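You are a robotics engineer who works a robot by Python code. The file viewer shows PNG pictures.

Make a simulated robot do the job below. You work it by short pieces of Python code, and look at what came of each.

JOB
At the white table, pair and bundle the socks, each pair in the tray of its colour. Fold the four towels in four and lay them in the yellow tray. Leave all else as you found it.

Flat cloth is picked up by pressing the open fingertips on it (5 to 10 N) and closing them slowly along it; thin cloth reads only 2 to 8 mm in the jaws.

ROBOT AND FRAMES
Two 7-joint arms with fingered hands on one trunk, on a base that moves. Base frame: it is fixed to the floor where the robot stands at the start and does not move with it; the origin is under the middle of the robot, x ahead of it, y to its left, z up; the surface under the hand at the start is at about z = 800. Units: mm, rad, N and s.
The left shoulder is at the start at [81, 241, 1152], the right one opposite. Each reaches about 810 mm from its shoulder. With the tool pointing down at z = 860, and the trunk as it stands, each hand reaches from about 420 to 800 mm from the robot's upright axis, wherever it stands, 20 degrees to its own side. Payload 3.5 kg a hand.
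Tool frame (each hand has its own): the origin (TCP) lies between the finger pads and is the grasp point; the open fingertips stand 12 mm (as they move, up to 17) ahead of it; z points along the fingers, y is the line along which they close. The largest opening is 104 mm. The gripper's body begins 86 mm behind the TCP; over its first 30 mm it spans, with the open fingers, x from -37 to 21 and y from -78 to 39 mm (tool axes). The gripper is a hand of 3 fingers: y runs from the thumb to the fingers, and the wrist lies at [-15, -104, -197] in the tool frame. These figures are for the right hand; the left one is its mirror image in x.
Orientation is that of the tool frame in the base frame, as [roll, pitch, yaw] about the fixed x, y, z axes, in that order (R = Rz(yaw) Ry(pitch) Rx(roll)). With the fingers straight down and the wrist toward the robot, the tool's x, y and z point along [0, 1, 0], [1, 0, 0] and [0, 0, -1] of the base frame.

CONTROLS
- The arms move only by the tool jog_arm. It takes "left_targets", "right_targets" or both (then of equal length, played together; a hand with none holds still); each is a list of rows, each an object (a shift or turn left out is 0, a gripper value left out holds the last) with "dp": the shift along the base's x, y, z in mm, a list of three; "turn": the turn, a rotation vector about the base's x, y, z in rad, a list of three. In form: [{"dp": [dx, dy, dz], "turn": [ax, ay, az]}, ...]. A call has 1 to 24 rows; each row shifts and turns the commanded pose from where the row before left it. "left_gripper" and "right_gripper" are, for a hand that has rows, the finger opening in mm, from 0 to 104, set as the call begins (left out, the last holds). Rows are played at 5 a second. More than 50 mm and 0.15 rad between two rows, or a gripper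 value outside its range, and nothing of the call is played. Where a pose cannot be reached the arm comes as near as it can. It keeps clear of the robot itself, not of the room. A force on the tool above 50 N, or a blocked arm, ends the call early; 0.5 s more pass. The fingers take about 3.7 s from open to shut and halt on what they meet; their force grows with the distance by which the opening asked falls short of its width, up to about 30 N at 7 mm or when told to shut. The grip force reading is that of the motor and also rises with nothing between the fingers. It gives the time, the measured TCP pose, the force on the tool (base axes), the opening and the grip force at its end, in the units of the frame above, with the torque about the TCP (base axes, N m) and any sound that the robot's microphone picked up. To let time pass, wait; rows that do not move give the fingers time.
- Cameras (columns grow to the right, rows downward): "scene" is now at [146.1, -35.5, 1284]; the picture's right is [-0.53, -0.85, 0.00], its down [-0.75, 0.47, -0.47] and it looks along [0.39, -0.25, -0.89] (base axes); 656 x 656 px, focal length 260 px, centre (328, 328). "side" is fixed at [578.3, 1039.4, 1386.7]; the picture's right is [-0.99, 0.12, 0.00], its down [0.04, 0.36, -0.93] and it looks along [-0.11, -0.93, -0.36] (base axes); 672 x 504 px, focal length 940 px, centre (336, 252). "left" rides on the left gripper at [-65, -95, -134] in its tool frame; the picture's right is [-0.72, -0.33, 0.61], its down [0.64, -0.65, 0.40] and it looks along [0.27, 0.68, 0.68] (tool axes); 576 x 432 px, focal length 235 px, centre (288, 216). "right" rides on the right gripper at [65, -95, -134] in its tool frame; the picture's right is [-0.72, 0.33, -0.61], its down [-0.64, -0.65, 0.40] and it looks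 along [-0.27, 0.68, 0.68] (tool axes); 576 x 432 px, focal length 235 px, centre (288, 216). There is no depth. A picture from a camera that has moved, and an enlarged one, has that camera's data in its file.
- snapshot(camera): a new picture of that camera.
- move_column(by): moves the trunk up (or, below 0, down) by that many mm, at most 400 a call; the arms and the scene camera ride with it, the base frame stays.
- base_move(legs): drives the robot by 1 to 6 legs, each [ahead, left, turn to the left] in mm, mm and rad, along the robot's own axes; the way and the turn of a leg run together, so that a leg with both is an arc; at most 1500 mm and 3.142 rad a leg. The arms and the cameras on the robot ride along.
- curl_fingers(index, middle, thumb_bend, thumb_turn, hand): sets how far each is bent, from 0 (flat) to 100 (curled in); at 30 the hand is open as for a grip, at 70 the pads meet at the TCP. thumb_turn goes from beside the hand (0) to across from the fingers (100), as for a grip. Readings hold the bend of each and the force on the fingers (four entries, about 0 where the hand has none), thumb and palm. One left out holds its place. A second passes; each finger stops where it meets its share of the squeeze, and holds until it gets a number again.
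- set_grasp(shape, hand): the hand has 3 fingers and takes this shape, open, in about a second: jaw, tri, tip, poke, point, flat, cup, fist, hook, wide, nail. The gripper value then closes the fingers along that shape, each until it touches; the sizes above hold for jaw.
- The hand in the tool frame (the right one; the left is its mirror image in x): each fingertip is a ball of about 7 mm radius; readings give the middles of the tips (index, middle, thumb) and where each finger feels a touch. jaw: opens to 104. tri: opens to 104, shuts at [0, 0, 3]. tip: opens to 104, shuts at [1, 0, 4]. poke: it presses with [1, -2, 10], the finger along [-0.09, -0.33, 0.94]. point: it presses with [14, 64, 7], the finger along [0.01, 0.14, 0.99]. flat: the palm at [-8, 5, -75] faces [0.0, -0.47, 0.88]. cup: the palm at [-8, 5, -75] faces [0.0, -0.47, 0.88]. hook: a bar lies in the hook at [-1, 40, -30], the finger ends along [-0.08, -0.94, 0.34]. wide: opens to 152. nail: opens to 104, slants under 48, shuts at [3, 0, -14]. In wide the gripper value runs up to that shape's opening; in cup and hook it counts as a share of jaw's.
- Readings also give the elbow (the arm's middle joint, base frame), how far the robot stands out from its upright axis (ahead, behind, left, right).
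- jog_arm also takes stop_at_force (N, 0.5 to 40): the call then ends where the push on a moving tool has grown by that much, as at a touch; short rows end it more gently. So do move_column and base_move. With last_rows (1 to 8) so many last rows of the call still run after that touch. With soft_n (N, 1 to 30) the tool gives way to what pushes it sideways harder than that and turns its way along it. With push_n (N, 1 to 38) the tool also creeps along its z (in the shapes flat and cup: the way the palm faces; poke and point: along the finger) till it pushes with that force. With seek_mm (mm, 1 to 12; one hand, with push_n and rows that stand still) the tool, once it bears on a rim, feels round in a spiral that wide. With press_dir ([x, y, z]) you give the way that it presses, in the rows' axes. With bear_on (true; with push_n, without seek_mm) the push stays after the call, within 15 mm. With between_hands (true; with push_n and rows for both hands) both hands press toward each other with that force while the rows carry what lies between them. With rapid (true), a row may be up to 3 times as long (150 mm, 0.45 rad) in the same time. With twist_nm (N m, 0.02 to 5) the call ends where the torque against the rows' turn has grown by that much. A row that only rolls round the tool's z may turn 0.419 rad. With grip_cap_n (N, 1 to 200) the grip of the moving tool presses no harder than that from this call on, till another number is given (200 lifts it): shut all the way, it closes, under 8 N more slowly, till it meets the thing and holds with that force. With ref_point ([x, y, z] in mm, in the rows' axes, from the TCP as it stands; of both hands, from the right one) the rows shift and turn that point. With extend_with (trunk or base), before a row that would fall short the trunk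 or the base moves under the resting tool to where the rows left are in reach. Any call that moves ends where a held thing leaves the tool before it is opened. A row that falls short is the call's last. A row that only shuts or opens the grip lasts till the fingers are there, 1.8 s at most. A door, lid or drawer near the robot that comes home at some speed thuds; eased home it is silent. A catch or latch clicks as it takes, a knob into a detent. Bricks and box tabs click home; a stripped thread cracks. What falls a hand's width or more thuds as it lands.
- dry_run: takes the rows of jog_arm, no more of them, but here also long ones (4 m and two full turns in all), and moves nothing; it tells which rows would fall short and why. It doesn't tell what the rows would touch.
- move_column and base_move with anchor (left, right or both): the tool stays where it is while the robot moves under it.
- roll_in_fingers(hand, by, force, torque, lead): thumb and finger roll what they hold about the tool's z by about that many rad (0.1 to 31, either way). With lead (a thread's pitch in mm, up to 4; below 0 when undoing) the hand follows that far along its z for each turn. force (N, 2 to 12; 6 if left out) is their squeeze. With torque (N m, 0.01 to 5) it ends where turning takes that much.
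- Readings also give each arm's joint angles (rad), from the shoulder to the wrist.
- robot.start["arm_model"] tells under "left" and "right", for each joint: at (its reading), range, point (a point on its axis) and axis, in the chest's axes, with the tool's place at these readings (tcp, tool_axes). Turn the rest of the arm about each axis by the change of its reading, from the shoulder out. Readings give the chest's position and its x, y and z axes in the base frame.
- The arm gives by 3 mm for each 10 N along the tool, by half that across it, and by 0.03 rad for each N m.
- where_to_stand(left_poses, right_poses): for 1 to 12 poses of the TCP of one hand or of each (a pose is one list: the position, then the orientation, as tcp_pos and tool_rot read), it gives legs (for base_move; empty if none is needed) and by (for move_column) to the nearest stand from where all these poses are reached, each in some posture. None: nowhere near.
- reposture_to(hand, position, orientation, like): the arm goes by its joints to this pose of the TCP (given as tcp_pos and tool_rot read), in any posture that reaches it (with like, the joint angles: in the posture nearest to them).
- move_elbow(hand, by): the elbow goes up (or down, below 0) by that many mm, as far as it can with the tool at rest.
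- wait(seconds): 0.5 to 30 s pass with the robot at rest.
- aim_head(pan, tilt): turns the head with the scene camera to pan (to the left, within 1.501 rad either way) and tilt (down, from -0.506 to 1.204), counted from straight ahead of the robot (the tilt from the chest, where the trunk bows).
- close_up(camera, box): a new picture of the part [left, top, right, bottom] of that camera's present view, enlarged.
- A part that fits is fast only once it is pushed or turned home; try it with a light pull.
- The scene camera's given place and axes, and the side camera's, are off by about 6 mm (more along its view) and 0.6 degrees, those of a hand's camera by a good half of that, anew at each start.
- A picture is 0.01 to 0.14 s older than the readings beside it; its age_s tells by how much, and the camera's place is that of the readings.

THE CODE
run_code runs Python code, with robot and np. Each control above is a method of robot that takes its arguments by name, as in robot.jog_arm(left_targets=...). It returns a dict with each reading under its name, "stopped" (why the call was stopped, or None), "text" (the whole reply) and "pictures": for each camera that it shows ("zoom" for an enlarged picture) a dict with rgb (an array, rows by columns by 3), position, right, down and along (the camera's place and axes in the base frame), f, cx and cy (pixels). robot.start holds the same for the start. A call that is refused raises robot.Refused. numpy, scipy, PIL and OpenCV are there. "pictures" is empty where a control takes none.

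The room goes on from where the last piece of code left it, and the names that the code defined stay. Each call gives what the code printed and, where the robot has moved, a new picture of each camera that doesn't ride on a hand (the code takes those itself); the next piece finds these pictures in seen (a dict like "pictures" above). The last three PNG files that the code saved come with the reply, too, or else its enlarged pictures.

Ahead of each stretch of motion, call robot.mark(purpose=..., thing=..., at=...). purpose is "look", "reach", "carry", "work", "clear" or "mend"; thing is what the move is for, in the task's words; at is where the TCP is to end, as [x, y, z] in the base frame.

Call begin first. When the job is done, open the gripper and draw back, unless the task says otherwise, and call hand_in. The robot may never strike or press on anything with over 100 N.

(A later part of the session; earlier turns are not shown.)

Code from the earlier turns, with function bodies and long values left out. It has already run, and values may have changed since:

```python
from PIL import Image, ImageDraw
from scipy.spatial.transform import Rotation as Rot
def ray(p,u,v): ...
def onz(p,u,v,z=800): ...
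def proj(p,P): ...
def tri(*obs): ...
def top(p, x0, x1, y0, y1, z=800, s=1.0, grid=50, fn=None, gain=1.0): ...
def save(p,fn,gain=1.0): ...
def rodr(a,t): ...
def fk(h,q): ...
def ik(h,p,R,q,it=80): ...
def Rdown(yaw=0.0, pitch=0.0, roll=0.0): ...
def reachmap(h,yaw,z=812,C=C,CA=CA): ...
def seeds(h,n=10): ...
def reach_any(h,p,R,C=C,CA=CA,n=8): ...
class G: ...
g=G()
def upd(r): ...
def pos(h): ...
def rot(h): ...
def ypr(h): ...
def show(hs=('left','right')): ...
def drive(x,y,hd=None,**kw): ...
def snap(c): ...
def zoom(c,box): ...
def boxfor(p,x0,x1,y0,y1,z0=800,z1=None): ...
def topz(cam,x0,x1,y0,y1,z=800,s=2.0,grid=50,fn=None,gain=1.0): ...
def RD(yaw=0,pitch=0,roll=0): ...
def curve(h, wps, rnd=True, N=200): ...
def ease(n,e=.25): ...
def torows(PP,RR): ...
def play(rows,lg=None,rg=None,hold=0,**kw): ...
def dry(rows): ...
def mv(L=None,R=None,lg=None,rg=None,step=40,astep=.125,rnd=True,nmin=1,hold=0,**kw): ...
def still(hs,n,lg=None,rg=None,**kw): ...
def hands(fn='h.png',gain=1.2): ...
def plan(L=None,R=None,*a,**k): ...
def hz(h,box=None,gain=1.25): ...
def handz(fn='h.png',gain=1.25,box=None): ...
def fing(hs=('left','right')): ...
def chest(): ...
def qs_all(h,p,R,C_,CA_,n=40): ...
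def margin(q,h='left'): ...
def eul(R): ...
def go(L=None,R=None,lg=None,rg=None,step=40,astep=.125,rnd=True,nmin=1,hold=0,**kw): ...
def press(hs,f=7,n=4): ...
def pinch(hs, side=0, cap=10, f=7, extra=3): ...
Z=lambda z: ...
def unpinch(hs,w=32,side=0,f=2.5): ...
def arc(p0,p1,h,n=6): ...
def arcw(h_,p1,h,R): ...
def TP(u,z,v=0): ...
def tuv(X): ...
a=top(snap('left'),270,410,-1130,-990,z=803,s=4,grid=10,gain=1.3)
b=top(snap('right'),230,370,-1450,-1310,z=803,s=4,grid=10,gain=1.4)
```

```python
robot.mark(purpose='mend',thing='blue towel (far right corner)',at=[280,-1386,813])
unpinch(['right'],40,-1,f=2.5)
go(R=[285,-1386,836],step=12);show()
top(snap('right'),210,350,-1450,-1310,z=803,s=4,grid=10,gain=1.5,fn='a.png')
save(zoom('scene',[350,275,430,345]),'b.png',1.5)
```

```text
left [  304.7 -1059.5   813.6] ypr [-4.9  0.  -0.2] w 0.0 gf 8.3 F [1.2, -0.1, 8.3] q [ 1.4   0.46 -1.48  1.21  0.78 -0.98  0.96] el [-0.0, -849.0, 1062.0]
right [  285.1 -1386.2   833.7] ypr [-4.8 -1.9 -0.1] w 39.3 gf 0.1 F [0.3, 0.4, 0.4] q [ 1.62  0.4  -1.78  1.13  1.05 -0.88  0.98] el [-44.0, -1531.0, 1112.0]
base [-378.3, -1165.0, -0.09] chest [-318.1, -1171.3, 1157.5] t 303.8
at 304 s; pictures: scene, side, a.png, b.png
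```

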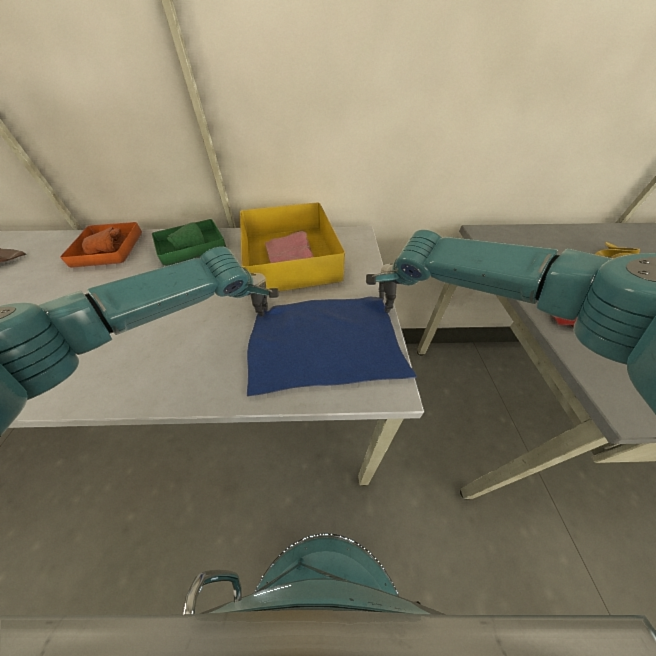

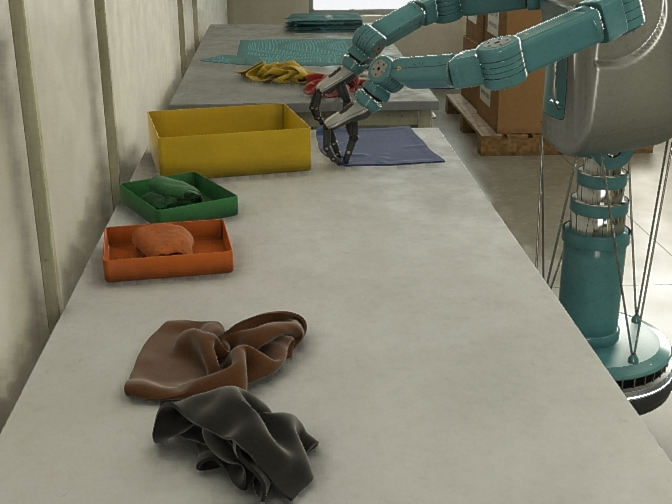

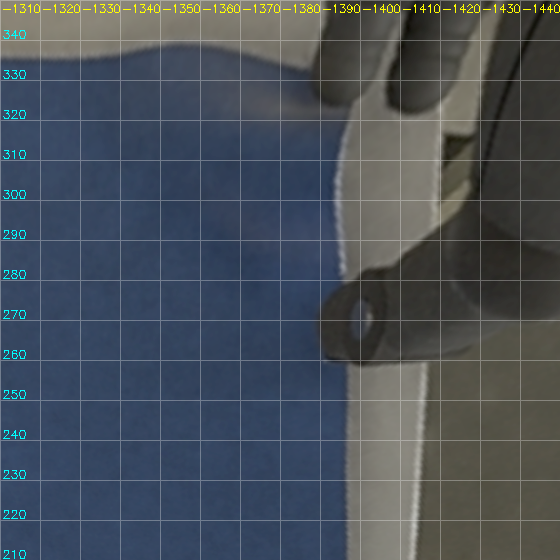

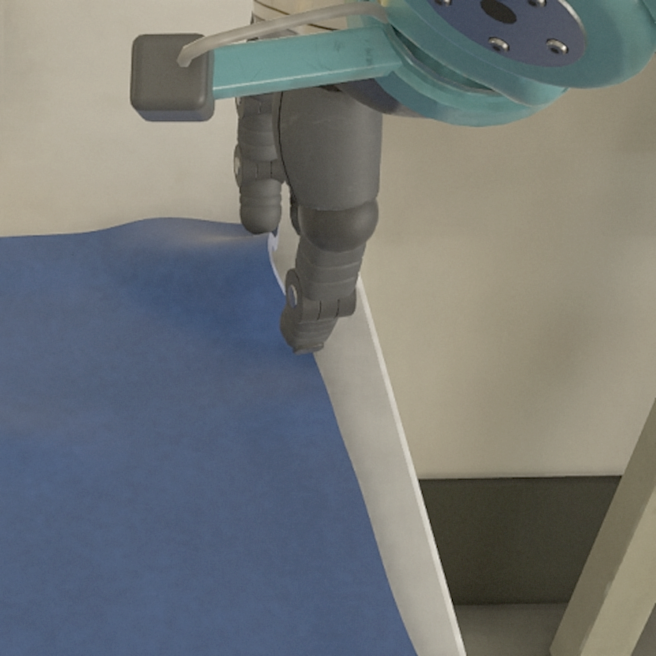

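```python
q=topz('scene',20,420,-1450,-980,z=803,s=1.8,fn='b.png',gain=1.4)
save(zoom('side',[295,95,375,155]),'c.png',1.3)
save(zoom('right',[200,170,360,290]),'a.png',1.7)
```

```text
at 304 s; pictures: b.png, c.png, a.png
```

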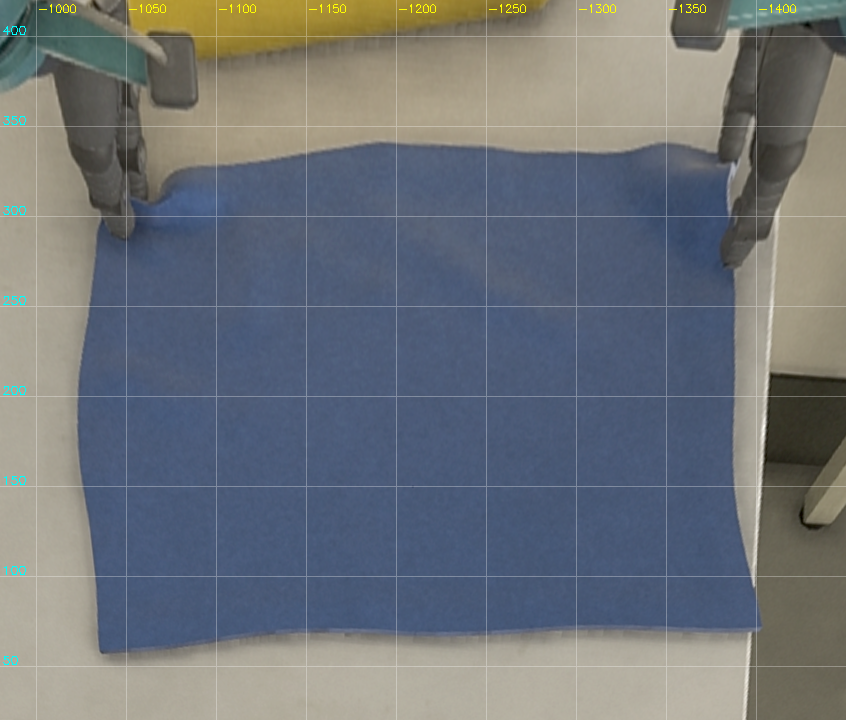

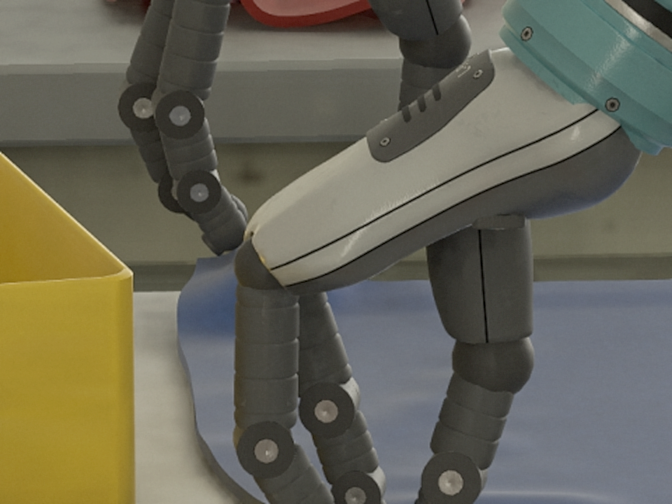

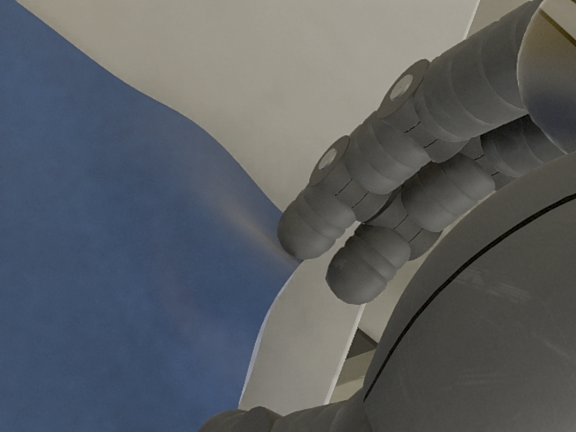

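```python
go(R=[([258,-1372,834],None),([250,-1370,818],RD(-5,0))],step=14)
press(['right'],f=3,n=3)
play({'right':[{'dp':[-8,0,0]}]*5},push_n=3)
go(R=[([212,-1371,836],None),([275,-1384,838],RD(-5,0))],rg=32,step=20);show()
q=topz('scene',0,400,-1450,-980,z=803,s=1.8,fn='b.png',gain=1.4)
top(snap('right'),210,350,-1450,-1310,z=803,s=4,grid=10,gain=1.5,fn='a.png');
```

```text
left [  304.8 -1059.6   813.6] ypr [-4.9  0.  -0.2] w 0.0 gf 8.0 F [0.9, 0.2, 9.2] q [ 1.4   0.46 -1.48  1.21  0.78 -0.98  0.96] el [-0.0, -849.0, 1062.0]
right [  274.7 -1383.3   836.6] ypr [-4.7  0.1  0. ] w 33.4 gf 0.0 F [-0.2, 0.1, -0.1] q [ 1.59  0.46 -1.74  1.25  0.94 -0.91  1.07] el [-51.0, -1545.0, 1107.0]
base [-378.3, -1165.0, -0.09] chest [-318.1, -1171.3, 1157.5] t 310.1
at 310 s; pictures: scene, side, b.png, a.png
```

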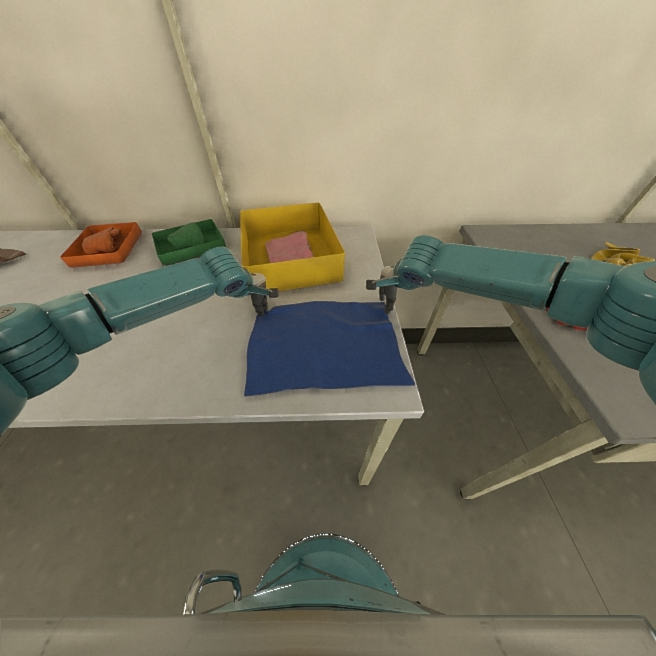

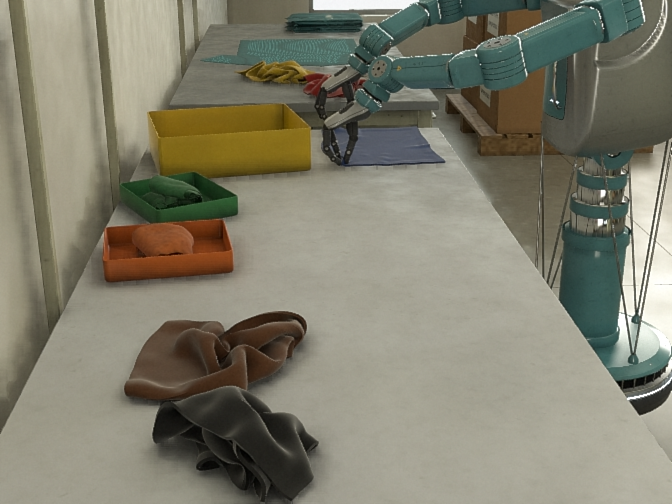

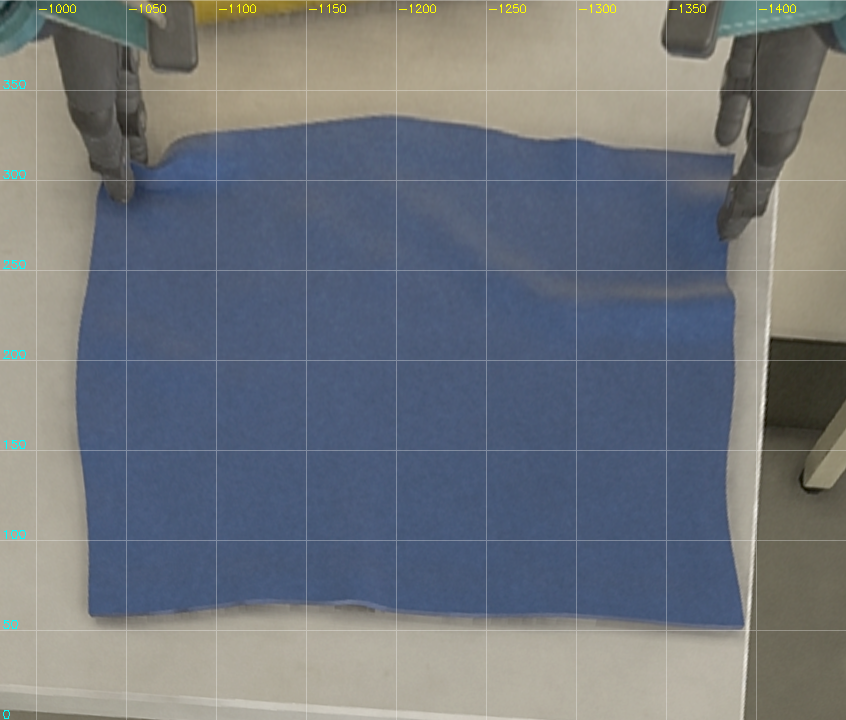

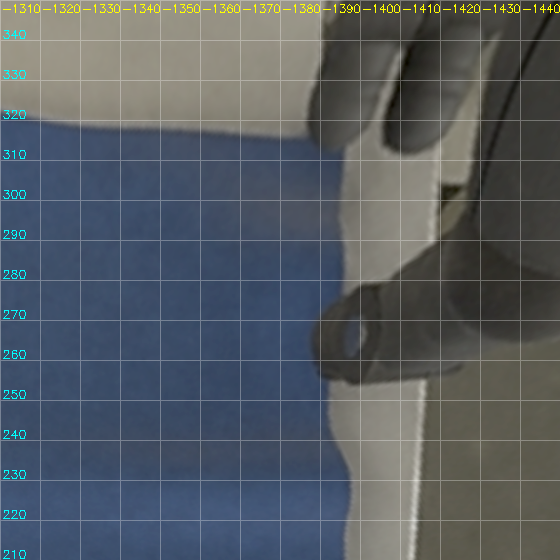

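```python
robot.mark(purpose='reach',thing='blue towel (far right corner)',at=[287,-1372,813])
go(R=[([286,-1373,828],None),([287,-1372,818],RD(-3,0))],step=12)
press(['right']);pinch(['right'],side=-1,cap=8);show();fing()
save(zoom('right',[146,160,426,370]),'a.png',1.6)
q=topz('scene',0,400,-1450,-980,z=803,s=1.8,fn='b.png',gain=1.4)
```

```text
left [  304.5 -1059.5   813.7] ypr [-4.9  0.1 -0.2] w 0.0 gf 8.0 F [2.2, -0.7, 7.9] q [ 1.4   0.46 -1.48  1.21  0.78 -0.97  0.96] el [-0.0, -849.0, 1062.0]
right [  273.8 -1371.1   815.1] ypr [-3.2 -0.2  0.2] w 0.0 gf 8.5 F [-0.6, 1.1, 7.0] q [ 1.56  0.42 -1.76  1.2   0.93 -0.86  1.07] el [-48.0, -1534.0, 1098.0]
base [-378.3, -1165.0, -0.09] chest [-318.8, -1171.1, 1158.0] t 315.0
left gap 16.4 [[-7.0, 4.6, 4.0], [10.6, 3.9, 4.3], [0.4, -12.2, 4.3]] bend [68.0, 71.0, 70.0, 100.0] ff [0.1, 0.0, 0.0, 0.1, 0.0, 0.1] gf 8.0 w 0.0
right gap 14.7 [[5.7, 6.2, 4.7], [-11.0, 4.1, 3.4], [-1.5, -9.5, 3.7]] bend [69.0, 71.0, 70.0, 100.0] ff [0.1, 0.1, 0.0, 0.0, 0.0, 0.1] gf 8.5 w 0.0
at 315 s; pictures: scene, side, a.png, b.png
```

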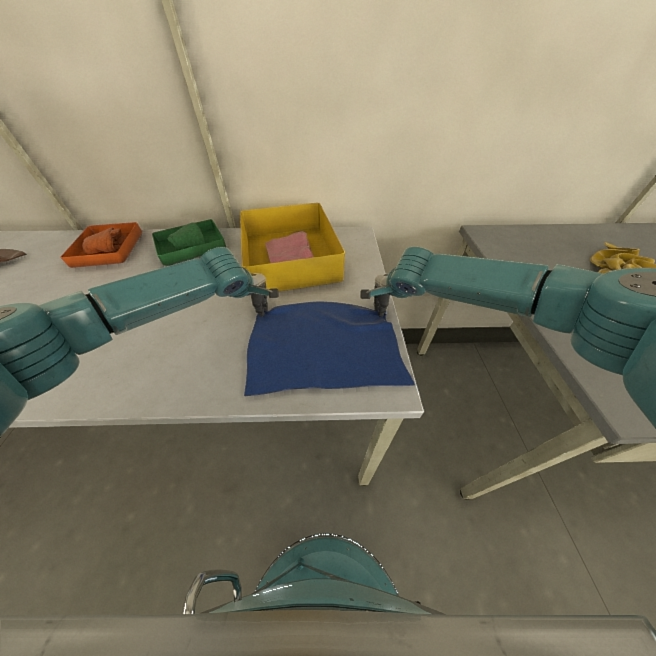

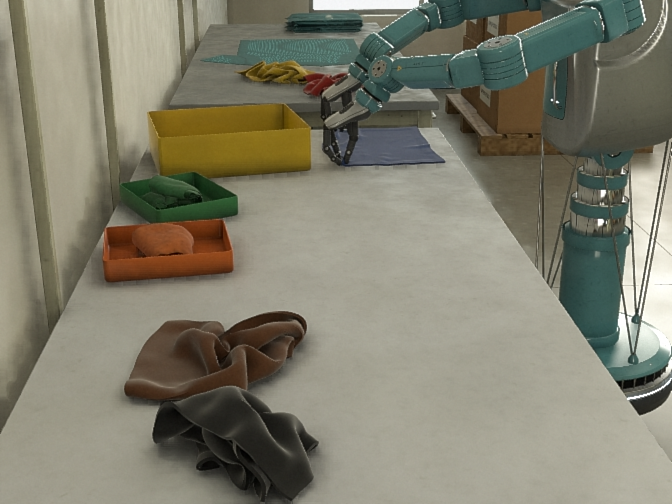

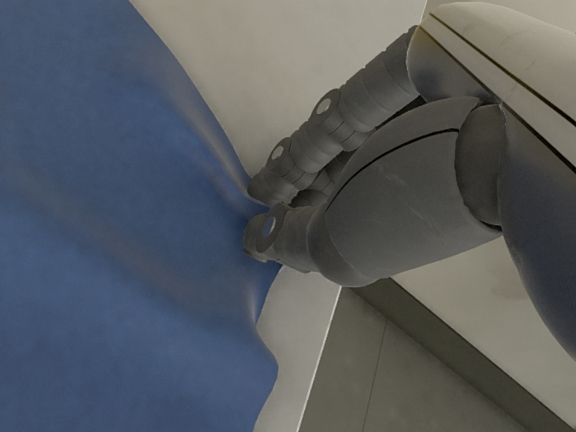

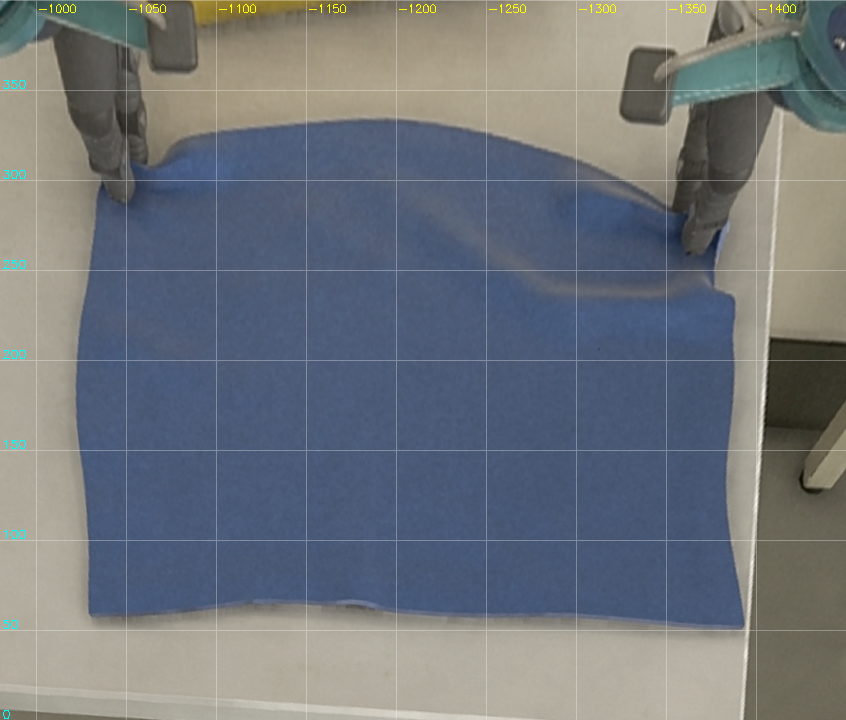

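```python
robot.mark(purpose='work',thing='blue towel: first fold',at=[93,-1055,831])
go(L=arcw('left',[93,-1055,834],76,RD(-1,35)),R=arcw('right',[96,-1377,834],70,RD(-1,35)),step=24)
show();fing()
q=topz('scene',0,300,-1450,-980,z=806,s=1.9,fn='a.png',gain=1.5)
hands(gain=1.5)
```

```text
left [   91.3 -1053.5   828.4] ypr [-1.  34.7  0.2] w 0.0 gf 8.5 F [1.0, 0.1, -0.6] q [ 1.03  0.76 -1.78  2.27 -0.51 -1.66  1.75] el [-82.0, -764.0, 994.0]
right [   95.2 -1377.5   829.6] ypr [-1.1 35.  -0.1] w 0.0 gf 7.7 F [0.2, 1.0, -1.4] q [ 1.26  0.86 -1.95  2.22 -0.47 -1.39  1.88] el [-152.0, -1640.0, 1044.0]
base [-378.3, -1165.0, -0.09] chest [-317.3, -1171.3, 1157.0] t 318.5
left gap 15.2 [[-7.8, 3.9, 4.9], [10.6, 3.9, 4.3], [0.6, -11.3, 3.4]] bend [67.0, 71.0, 70.0, 100.0] ff [0.1, 0.1, 0.1, 0.1, 0.0, 0.0] gf 8.5 w 0.0
right gap 14.9 [[5.7, 6.2, 4.7], [-11.0, 5.2, 3.9], [-1.1, -9.2, 3.0]] bend [69.0, 70.0, 70.0, 100.0] ff [0.1, 0.1, 0.0, 0.1, 0.0, 0.0] gf 7.7 w 0.0
at 319 s; pictures: scene, side, a.png, h.png
```

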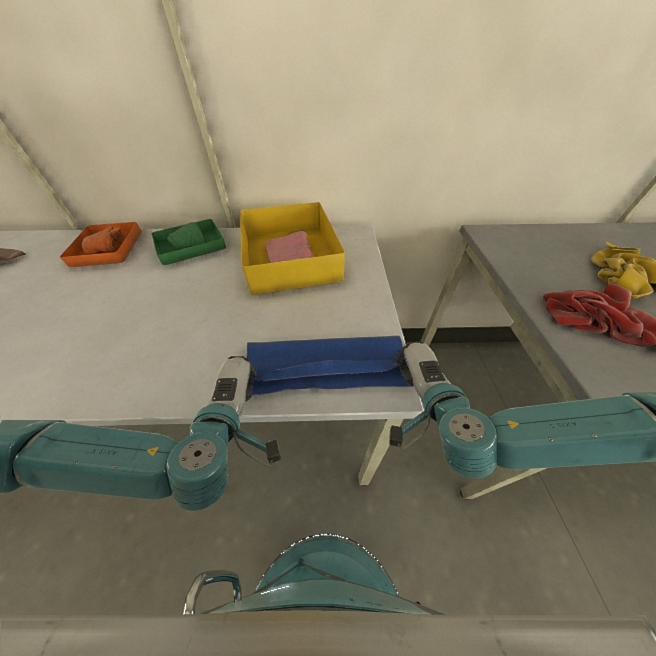

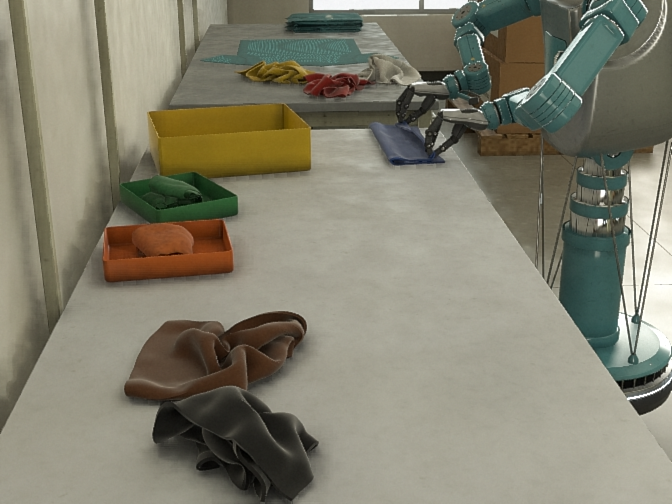

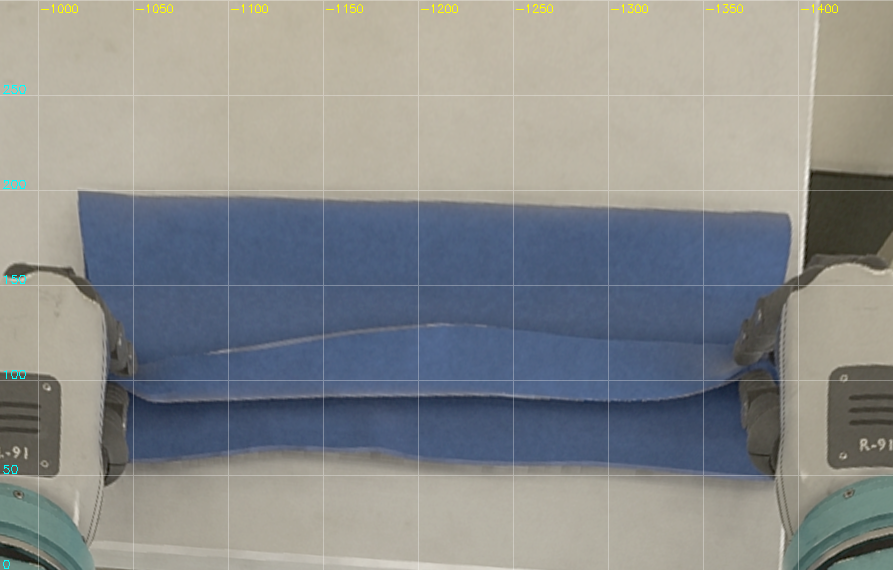

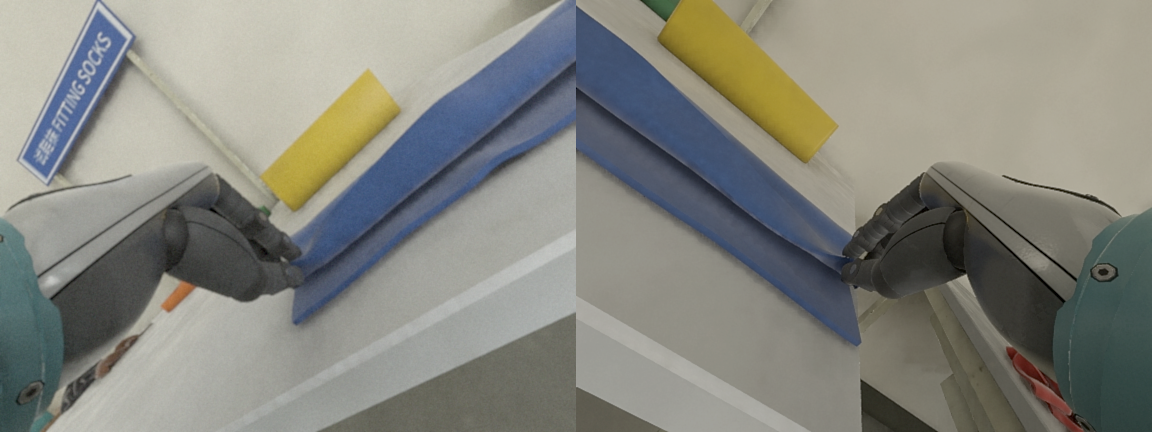

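```python
go(L=[([87,-1053,832],RD(-1,42))],R=[([88,-1379,832],RD(-1,42))],step=8)
robot.mark(purpose='clear',thing='blue towel',at=[60,-1010,850])
still(['left','right'],4,lg=22,rg=22);show();fing()
q=topz('scene',0,300,-1450,-980,z=806,s=1.9,fn='a.png',gain=1.5)
```

```text
left [   87.5 -1053.6   832.1] ypr [-1.  42.   0.2] w 20.9 gf 0.0 F [1.3, 0.0, -1.4] q [ 0.99  0.74 -1.83  2.23 -0.71 -1.7   1.78] el [-89.0, -767.0, 983.0]
right [   88.4 -1379.1   832.4] ypr [-1. 42.  0.] w 21.2 gf 0.0 F [1.0, 0.8, -1.9] q [ 1.19  0.86 -1.97  2.2  -0.67 -1.44  1.93] el [-161.0, -1639.0, 1030.0]
base [-378.3, -1165.0, -0.09] chest [-317.2, -1171.2, 1156.9] t 321.9
left gap 36.9 [[-5.4, 18.2, 3.6], [10.8, 18.0, 3.6], [0.5, -18.8, 3.8]] bend [61.0, 61.0, 62.0, 100.0] ff [0.1, 0.0, 0.1, 0.0, 0.0, 0.1] gf 0.0 w 20.9
right gap 37.7 [[5.4, 18.0, 3.9], [-11.0, 17.4, 4.1], [-0.2, -20.0, 3.2]] bend [61.0, 61.0, 61.0, 100.0] ff [0.0, 0.0, 0.1, 0.0, 0.1, 0.1] gf 0.0 w 21.2
at 322 s; pictures: scene, side, a.png
```

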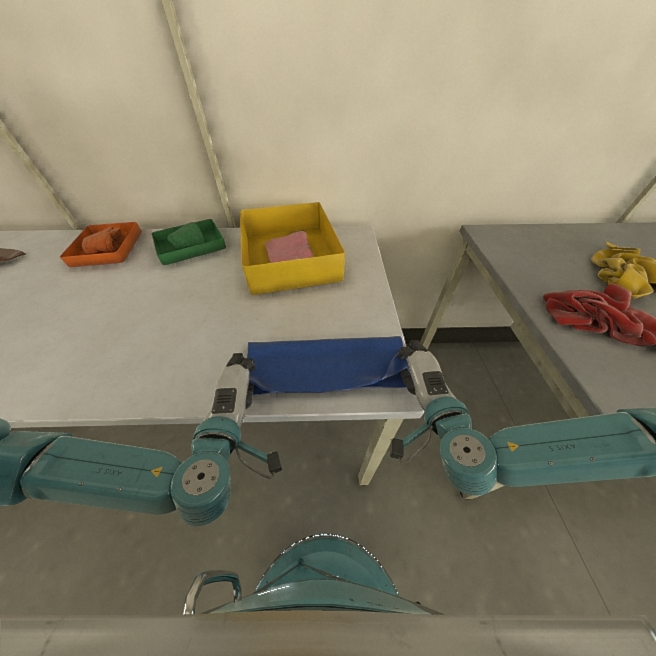

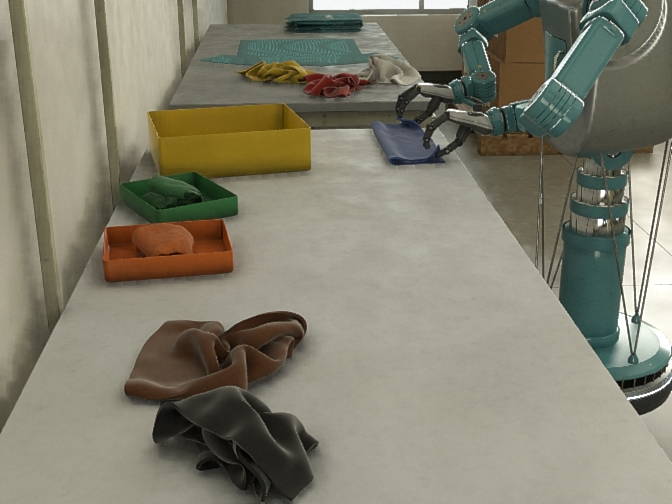

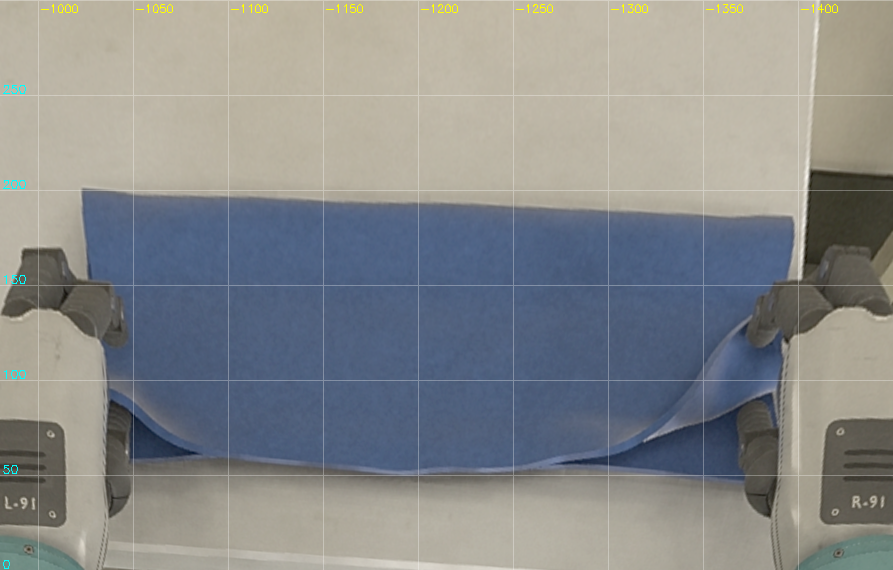

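```python
go(L=[([60,-1048,832],RD(-1,32)),([60,-1010,845],RD(-3,16)),([120,-965,925],RD(-30,0))],R=[([50,-1380,830],RD(-1,30)),([28,-1384,830],RD(-1,18)),([30,-1425,850],RD(-1,8)),([120,-1430,930],RD(0,0))],step=24)
show()
q=topz('scene',0,300,-1450,-980,z=808,s=1.9,fn='a.png',gain=1.5)
save(zoom('side',[350,100,470,190]),'b.png',1.3)
```

```text
left [ 120.7 -965.1  925.3] ypr [-29.8   0.4  -0.2] w 20.9 gf 0.0 F [0.1, -0.5, 0.1] q [ 1.57  1.23 -1.49  2.19  1.1  -0.98  0.65] el [-126.0, -671.0, 1134.0]
right [  119.7 -1428.9   931.1] ypr [0.2 0.1 0. ] w 20.9 gf 0.0 F [-0.1, 0.6, 0.1] q [ 1.78  1.   -1.7   2.11  0.94 -1.17  1.18] el [-154.0, -1666.0, 1157.0]
base [-378.3, -1165.0, -0.09] chest [-317.5, -1171.1, 1157.9] t 324.9
at 325 s; pictures: scene, side, a.png, b.png
```

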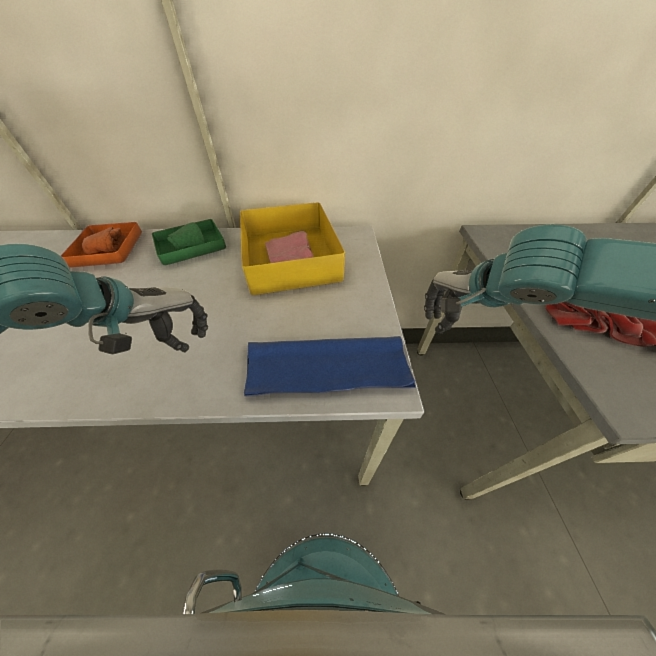

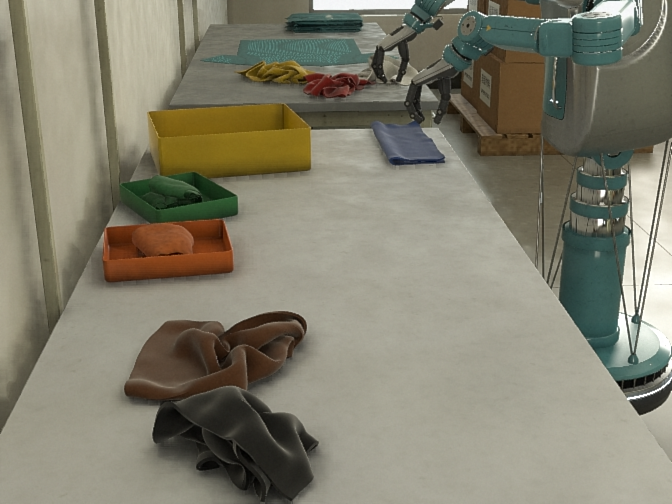

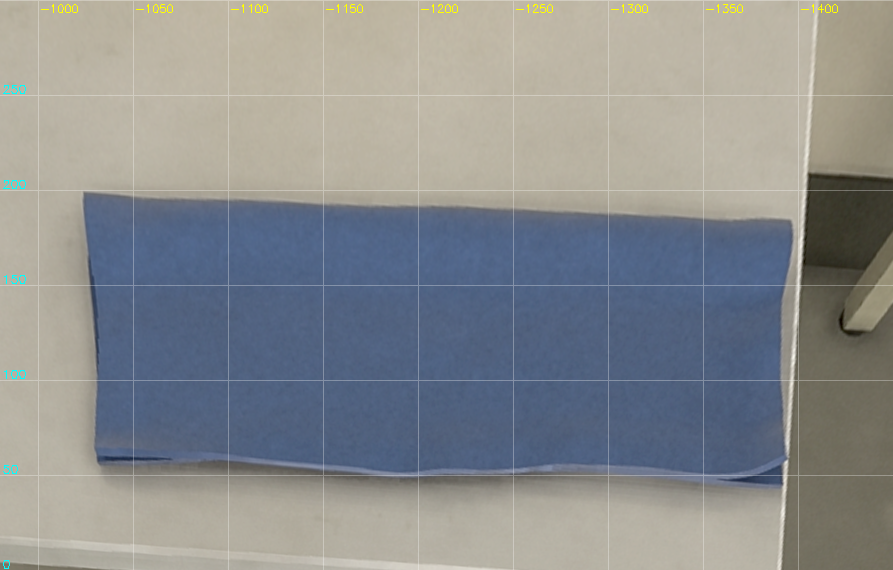

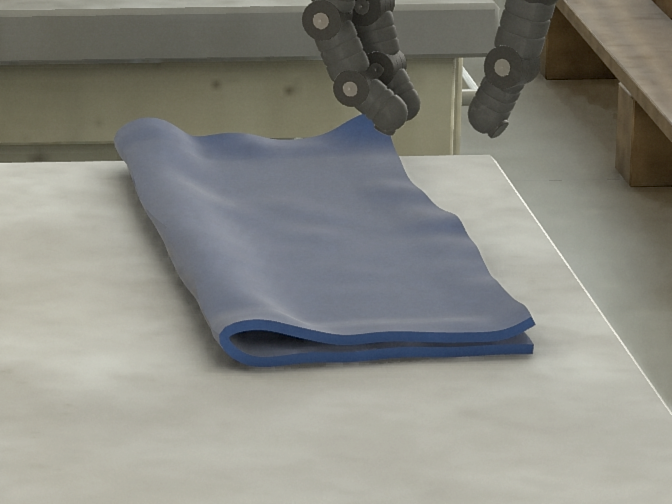

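```python
p=seen['scene']
print('leg foot',onz(p,365,484,0).round(),'other table',onz(p,466,496,0).round(),'base front',onz(p,328,535,120).round(),onz(p,328,535,60).round(),g.r['stands out'])
def chest_at(x,y,hd,dz=0):
    bx,by,bh=g.r['robot x, y, heading'];c,ca=chest()
    Rz=Rot.from_euler('z',hd-bh).as_matrix()
    return Rz@(c-[bx,by,0])+[x,y,dz],Rz@ca
def reach(h,poses,stand,dz=0,q=None):
    c,ca=chest_at(*stand,dz);q=np.array(g.r[h+'_joint angles']) if q is None else q;out=[]
    for p_,R_ in poses:
        q,e=ik(h,ca.T@(np.array(p_)-c),ca.T@R_,q,150);out.append('%s(q4 %.2f m %.2f)'%('ok' if e<4e-3 else 'NO',q[3],margin(q)))
    return out
ps=[(TP(-190,1220),RD(8,20)),(TP(-80,1135),RD(8,10)),(TP(105,945),RD(8,20)),(TP(-23,850),RD(8,0))]
for stand in ((-110,-1130,-.058),(-115,-1170,-.058),(-110,-1120,-.3)):
    print(stand,reach('left',ps,stand))
```

```text
leg foot [   17. -1364.     0.] other table [  -66. -1784.     0.] base front [ -149. -1186.   120.] [ -146. -1187.    60.] [580.0, 240.0, 580.0, 540.0]
(-110, -1130, -0.058) ['ok(q4 1.74 m 0.02)', 'ok(q4 1.44 m 0.32)', 'ok(q4 0.52 m 0.30)', 'ok(q4 1.07 m 0.50)']
(-115, -1170, -0.058) ['ok(q4 1.85 m 0.02)', 'ok(q4 1.53 m 0.32)', 'ok(q4 0.69 m 0.45)', 'ok(q4 1.17 m 0.62)']
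(-110, -1120, -0.3) ['ok(q4 1.93 m 0.02)', 'ok(q4 1.72 m 0.30)', 'ok(q4 1.14 m 0.72)', 'ok(q4 1.45 m 0.75)']
at 325 s; pictures: none, as the robot has not moved
```

```python
robot.mark(purpose='reach',thing='blue towel (end of the strip)',at=[130,-1070,817])
go(L=[([128,-1050,880],None),([130,-1070,845],RD(-91))],lg=44,step=30,nmin=6)
top(snap('left'),40,230,-1160,-980,z=807,s=3,grid=10,gain=1.5,fn='a.png');show(['left'])
```

```text
left [  130.  -1070.    845.2] ypr [-91.   -0.1   0. ] w 41.9 gf 0.0 F [0.1, 0.1, 0.0] q [ 1.46  0.79 -1.54  1.64  1.82 -0.93 -0.83] el [-36.0, -760.0, 1091.0]
base [-378.3, -1165.0, -0.09] chest [-317.6, -1171.2, 1158.2] t 327.5
at 327 s; pictures: scene, side, a.png
```

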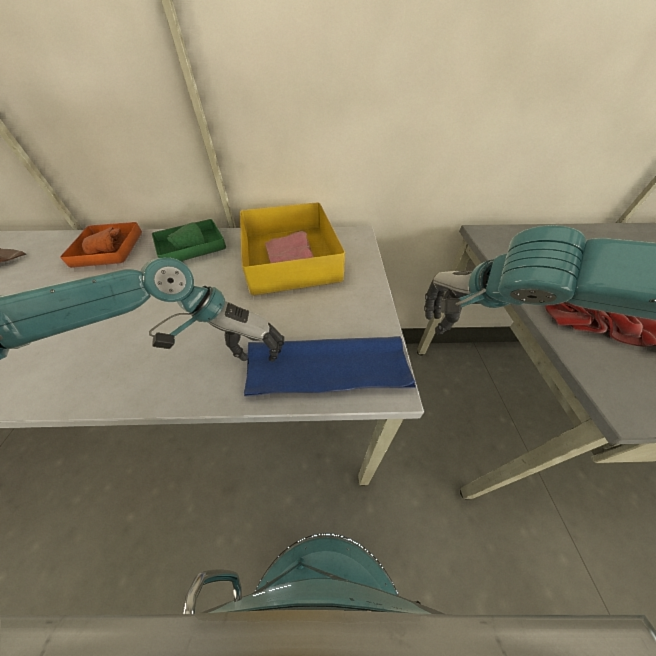

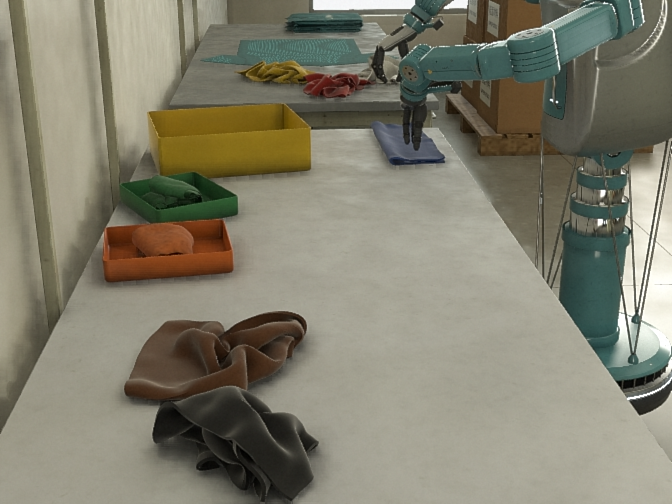

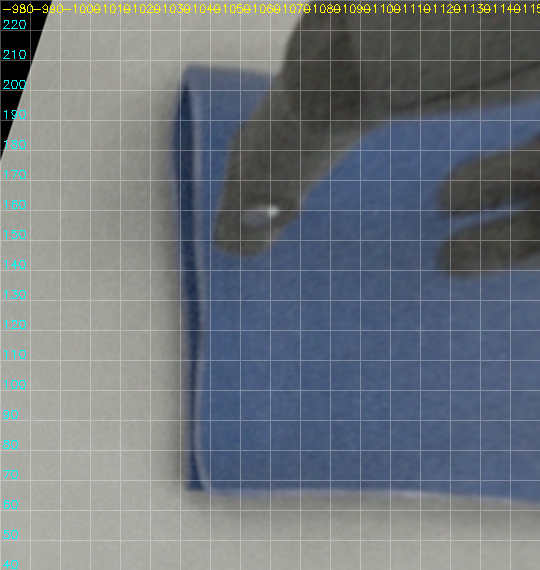

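```python
go(L=[([132,-1078,835],None),([132,-1079,821],RD(-91))],step=14)
press(['left']);show(['left'])
pinch(['left'],side=1,cap=10);show(['left']);fing(['left'])
save(zoom('left',[150,160,430,370]),'a.png',1.5)
save(zoom('scene',[225,310,345,410]),'b.png',1.5)
```

```text
left [  131.6 -1079.5   816.5] ypr [-90.9  -0.    0.1] w 43.5 gf 0.1 F [-1.1, 0.2, 5.8] q [ 1.4   0.74 -1.54  1.58  1.8  -0.89 -0.86] el [-33.0, -771.0, 1075.0]
base [-378.3, -1165.0, -0.09] chest [-318.2, -1171.2, 1158.3] t 329.8
left [  131.8 -1099.4   816.5] ypr [-90.8  -0.    0.1] w 3.5 gf 10.3 F [-0.4, -0.1, 5.1] q [ 1.4   0.7  -1.54  1.57  1.77 -0.88 -0.81] el [-26.0, -784.0, 1073.1]
base [-378.3, -1165.0, -0.09] chest [-318.0, -1171.3, 1158.3] t 332.5
left gap 19.8 [[-5.9, 4.4, 3.8], [11.4, 5.2, 3.6], [2.3, -15.0, 2.8]] bend [70.0, 71.0, 65.0, 100.0] ff [0.0, 0.0, 0.0, 0.0, 0.1, 0.0] gf 10.3 w 3.5
at 333 s; pictures: scene, side, a.png, b.png
```

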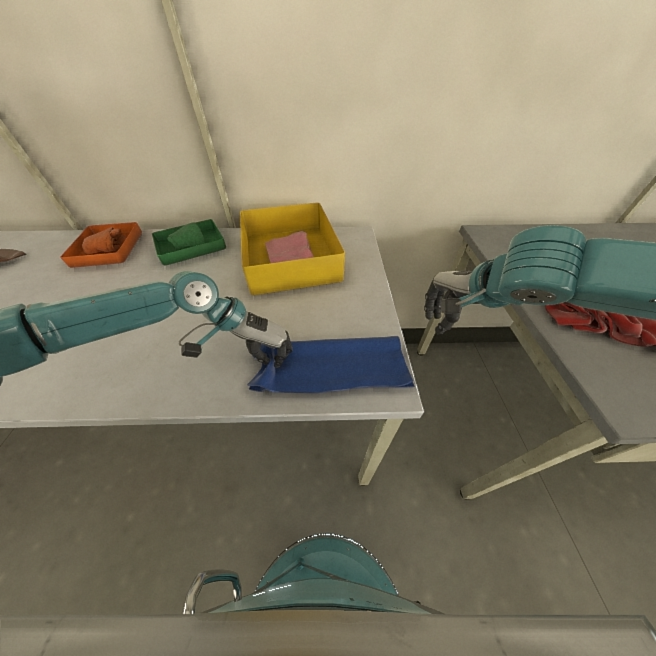

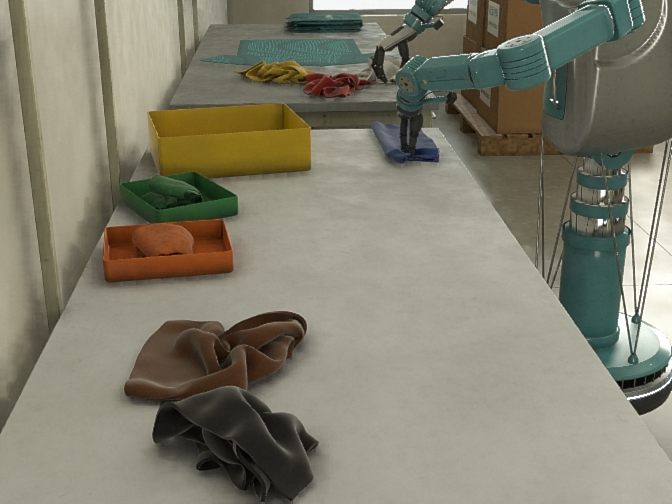

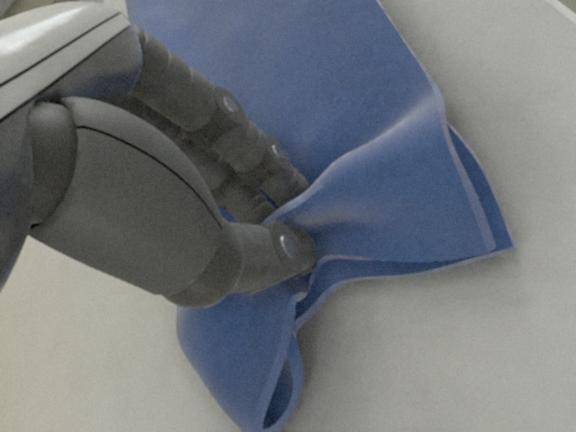

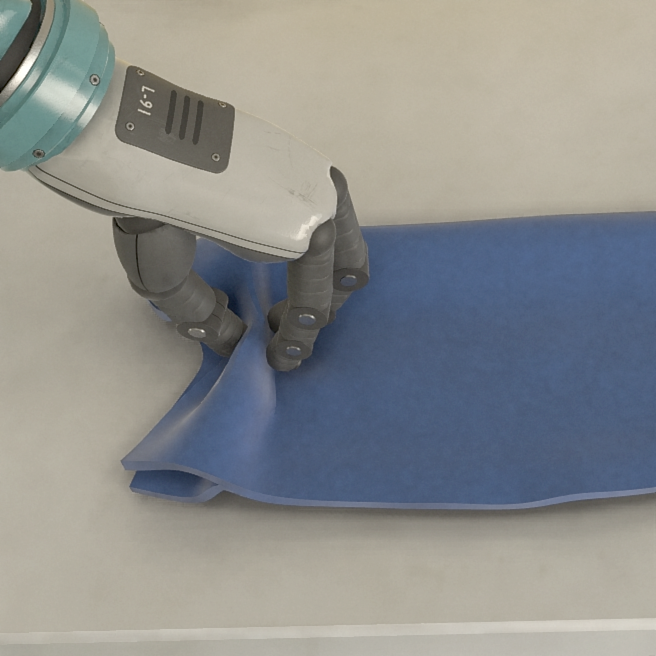

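```python
robot.mark(purpose='carry',thing='blue towel, to the yellow tray',at=TP(-80,1140).tolist())
w=[([132,-1105,860],None),([130,-1150,1000],RD(-85)),([130,-1150,1110],RD(-60,5)),([125,-1120,1190],RD(20,25))]
print(dry(plan(L=w,step=30,astep=.1))[:400])
```

```text
every row is in reach
left fingertips at the last pose, as now bent (base frame): [[133.0, -1123.0, 1185.0], [127.0, -1107.0, 1185.0], [113.0, -1122.0, 1178.0]]
at 333 s; pictures: scene, side
```

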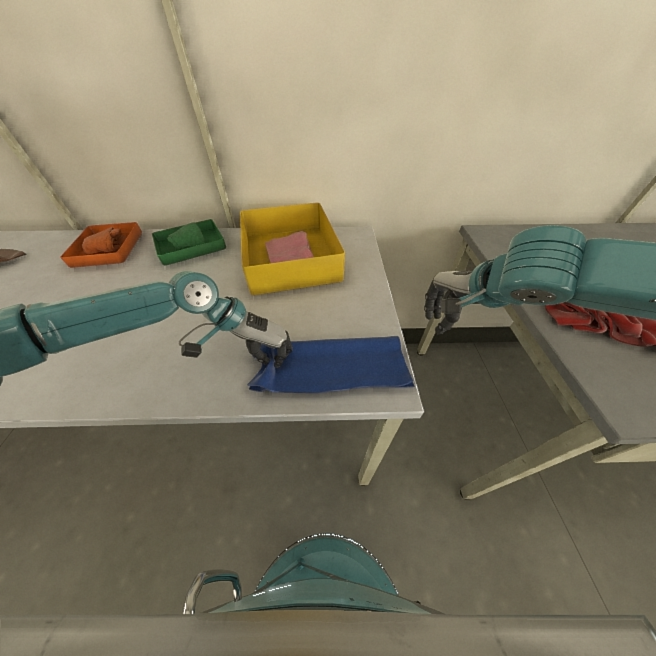

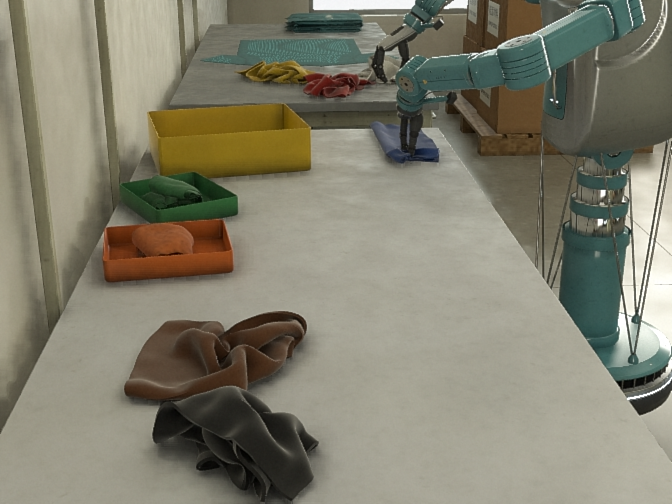

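```python
go(L=[([132,-1105,860],None),([130,-1150,1000],RD(-85)),([120,-1150,1120],RD(-60,5)),([100,-1118,1215],RD(20,25))],step=30,astep=.1);fing(['left'])
if g.r['left_grasp_force']>6:
    drive(-112,-1090,-0.3);show();fing(['left'])
print(tuv(pos('left')))
zc=zoom('scene',[120,130,400,410]);save(zc,'c.png',1.3)
zs=zoom('side',[190,0,420,190]);save(zs,'b.png',1.2)
hands(gain=1.4)
```

```text
left gap 19.0 [[-6.6, 3.1, 3.8], [11.1, 6.2, 5.0], [6.3, -14.3, 2.7]] bend [71.0, 70.0, 67.0, 100.0] ff [0.1, 0.0, 0.1, 0.0, 0.0, 0.0] gf 9.8 w 0.0
left [  367.  -1145.8  1211.4] ypr [ 7.5 25.   0. ] w 0.0 gf 9.7 F [0.6, 0.1, -0.8] q [ 2.63  0.31 -1.75  2.    1.4  -1.8   1.94] el [239.0, -881.0, 1381.0]
right [  320.2 -1454.6   930.6] ypr [-12.1   0.1   0. ] w 20.9 gf 0.0 F [0.3, 0.2, 0.0] q [ 1.8   0.99 -1.74  2.11  0.94 -1.15  1.19] el [3.0, -1628.0, 1162.0]
base [-110.1, -1089.0, -0.307] chest [-52.5, -1110.1, 1158.6] t 342.6
left gap 19.0 [[-6.6, 3.1, 3.8], [11.1, 6.2, 5.0], [6.3, -14.3, 2.7]] bend [71.0, 70.0, 66.0, 100.0] ff [0.0, 0.1, 0.1, 0.1, 0.0, 0.0] gf 9.7 w 0.0
[-204.   17. 1211.]
at 345 s; pictures: scene, side, c.png, b.png, h.png
```

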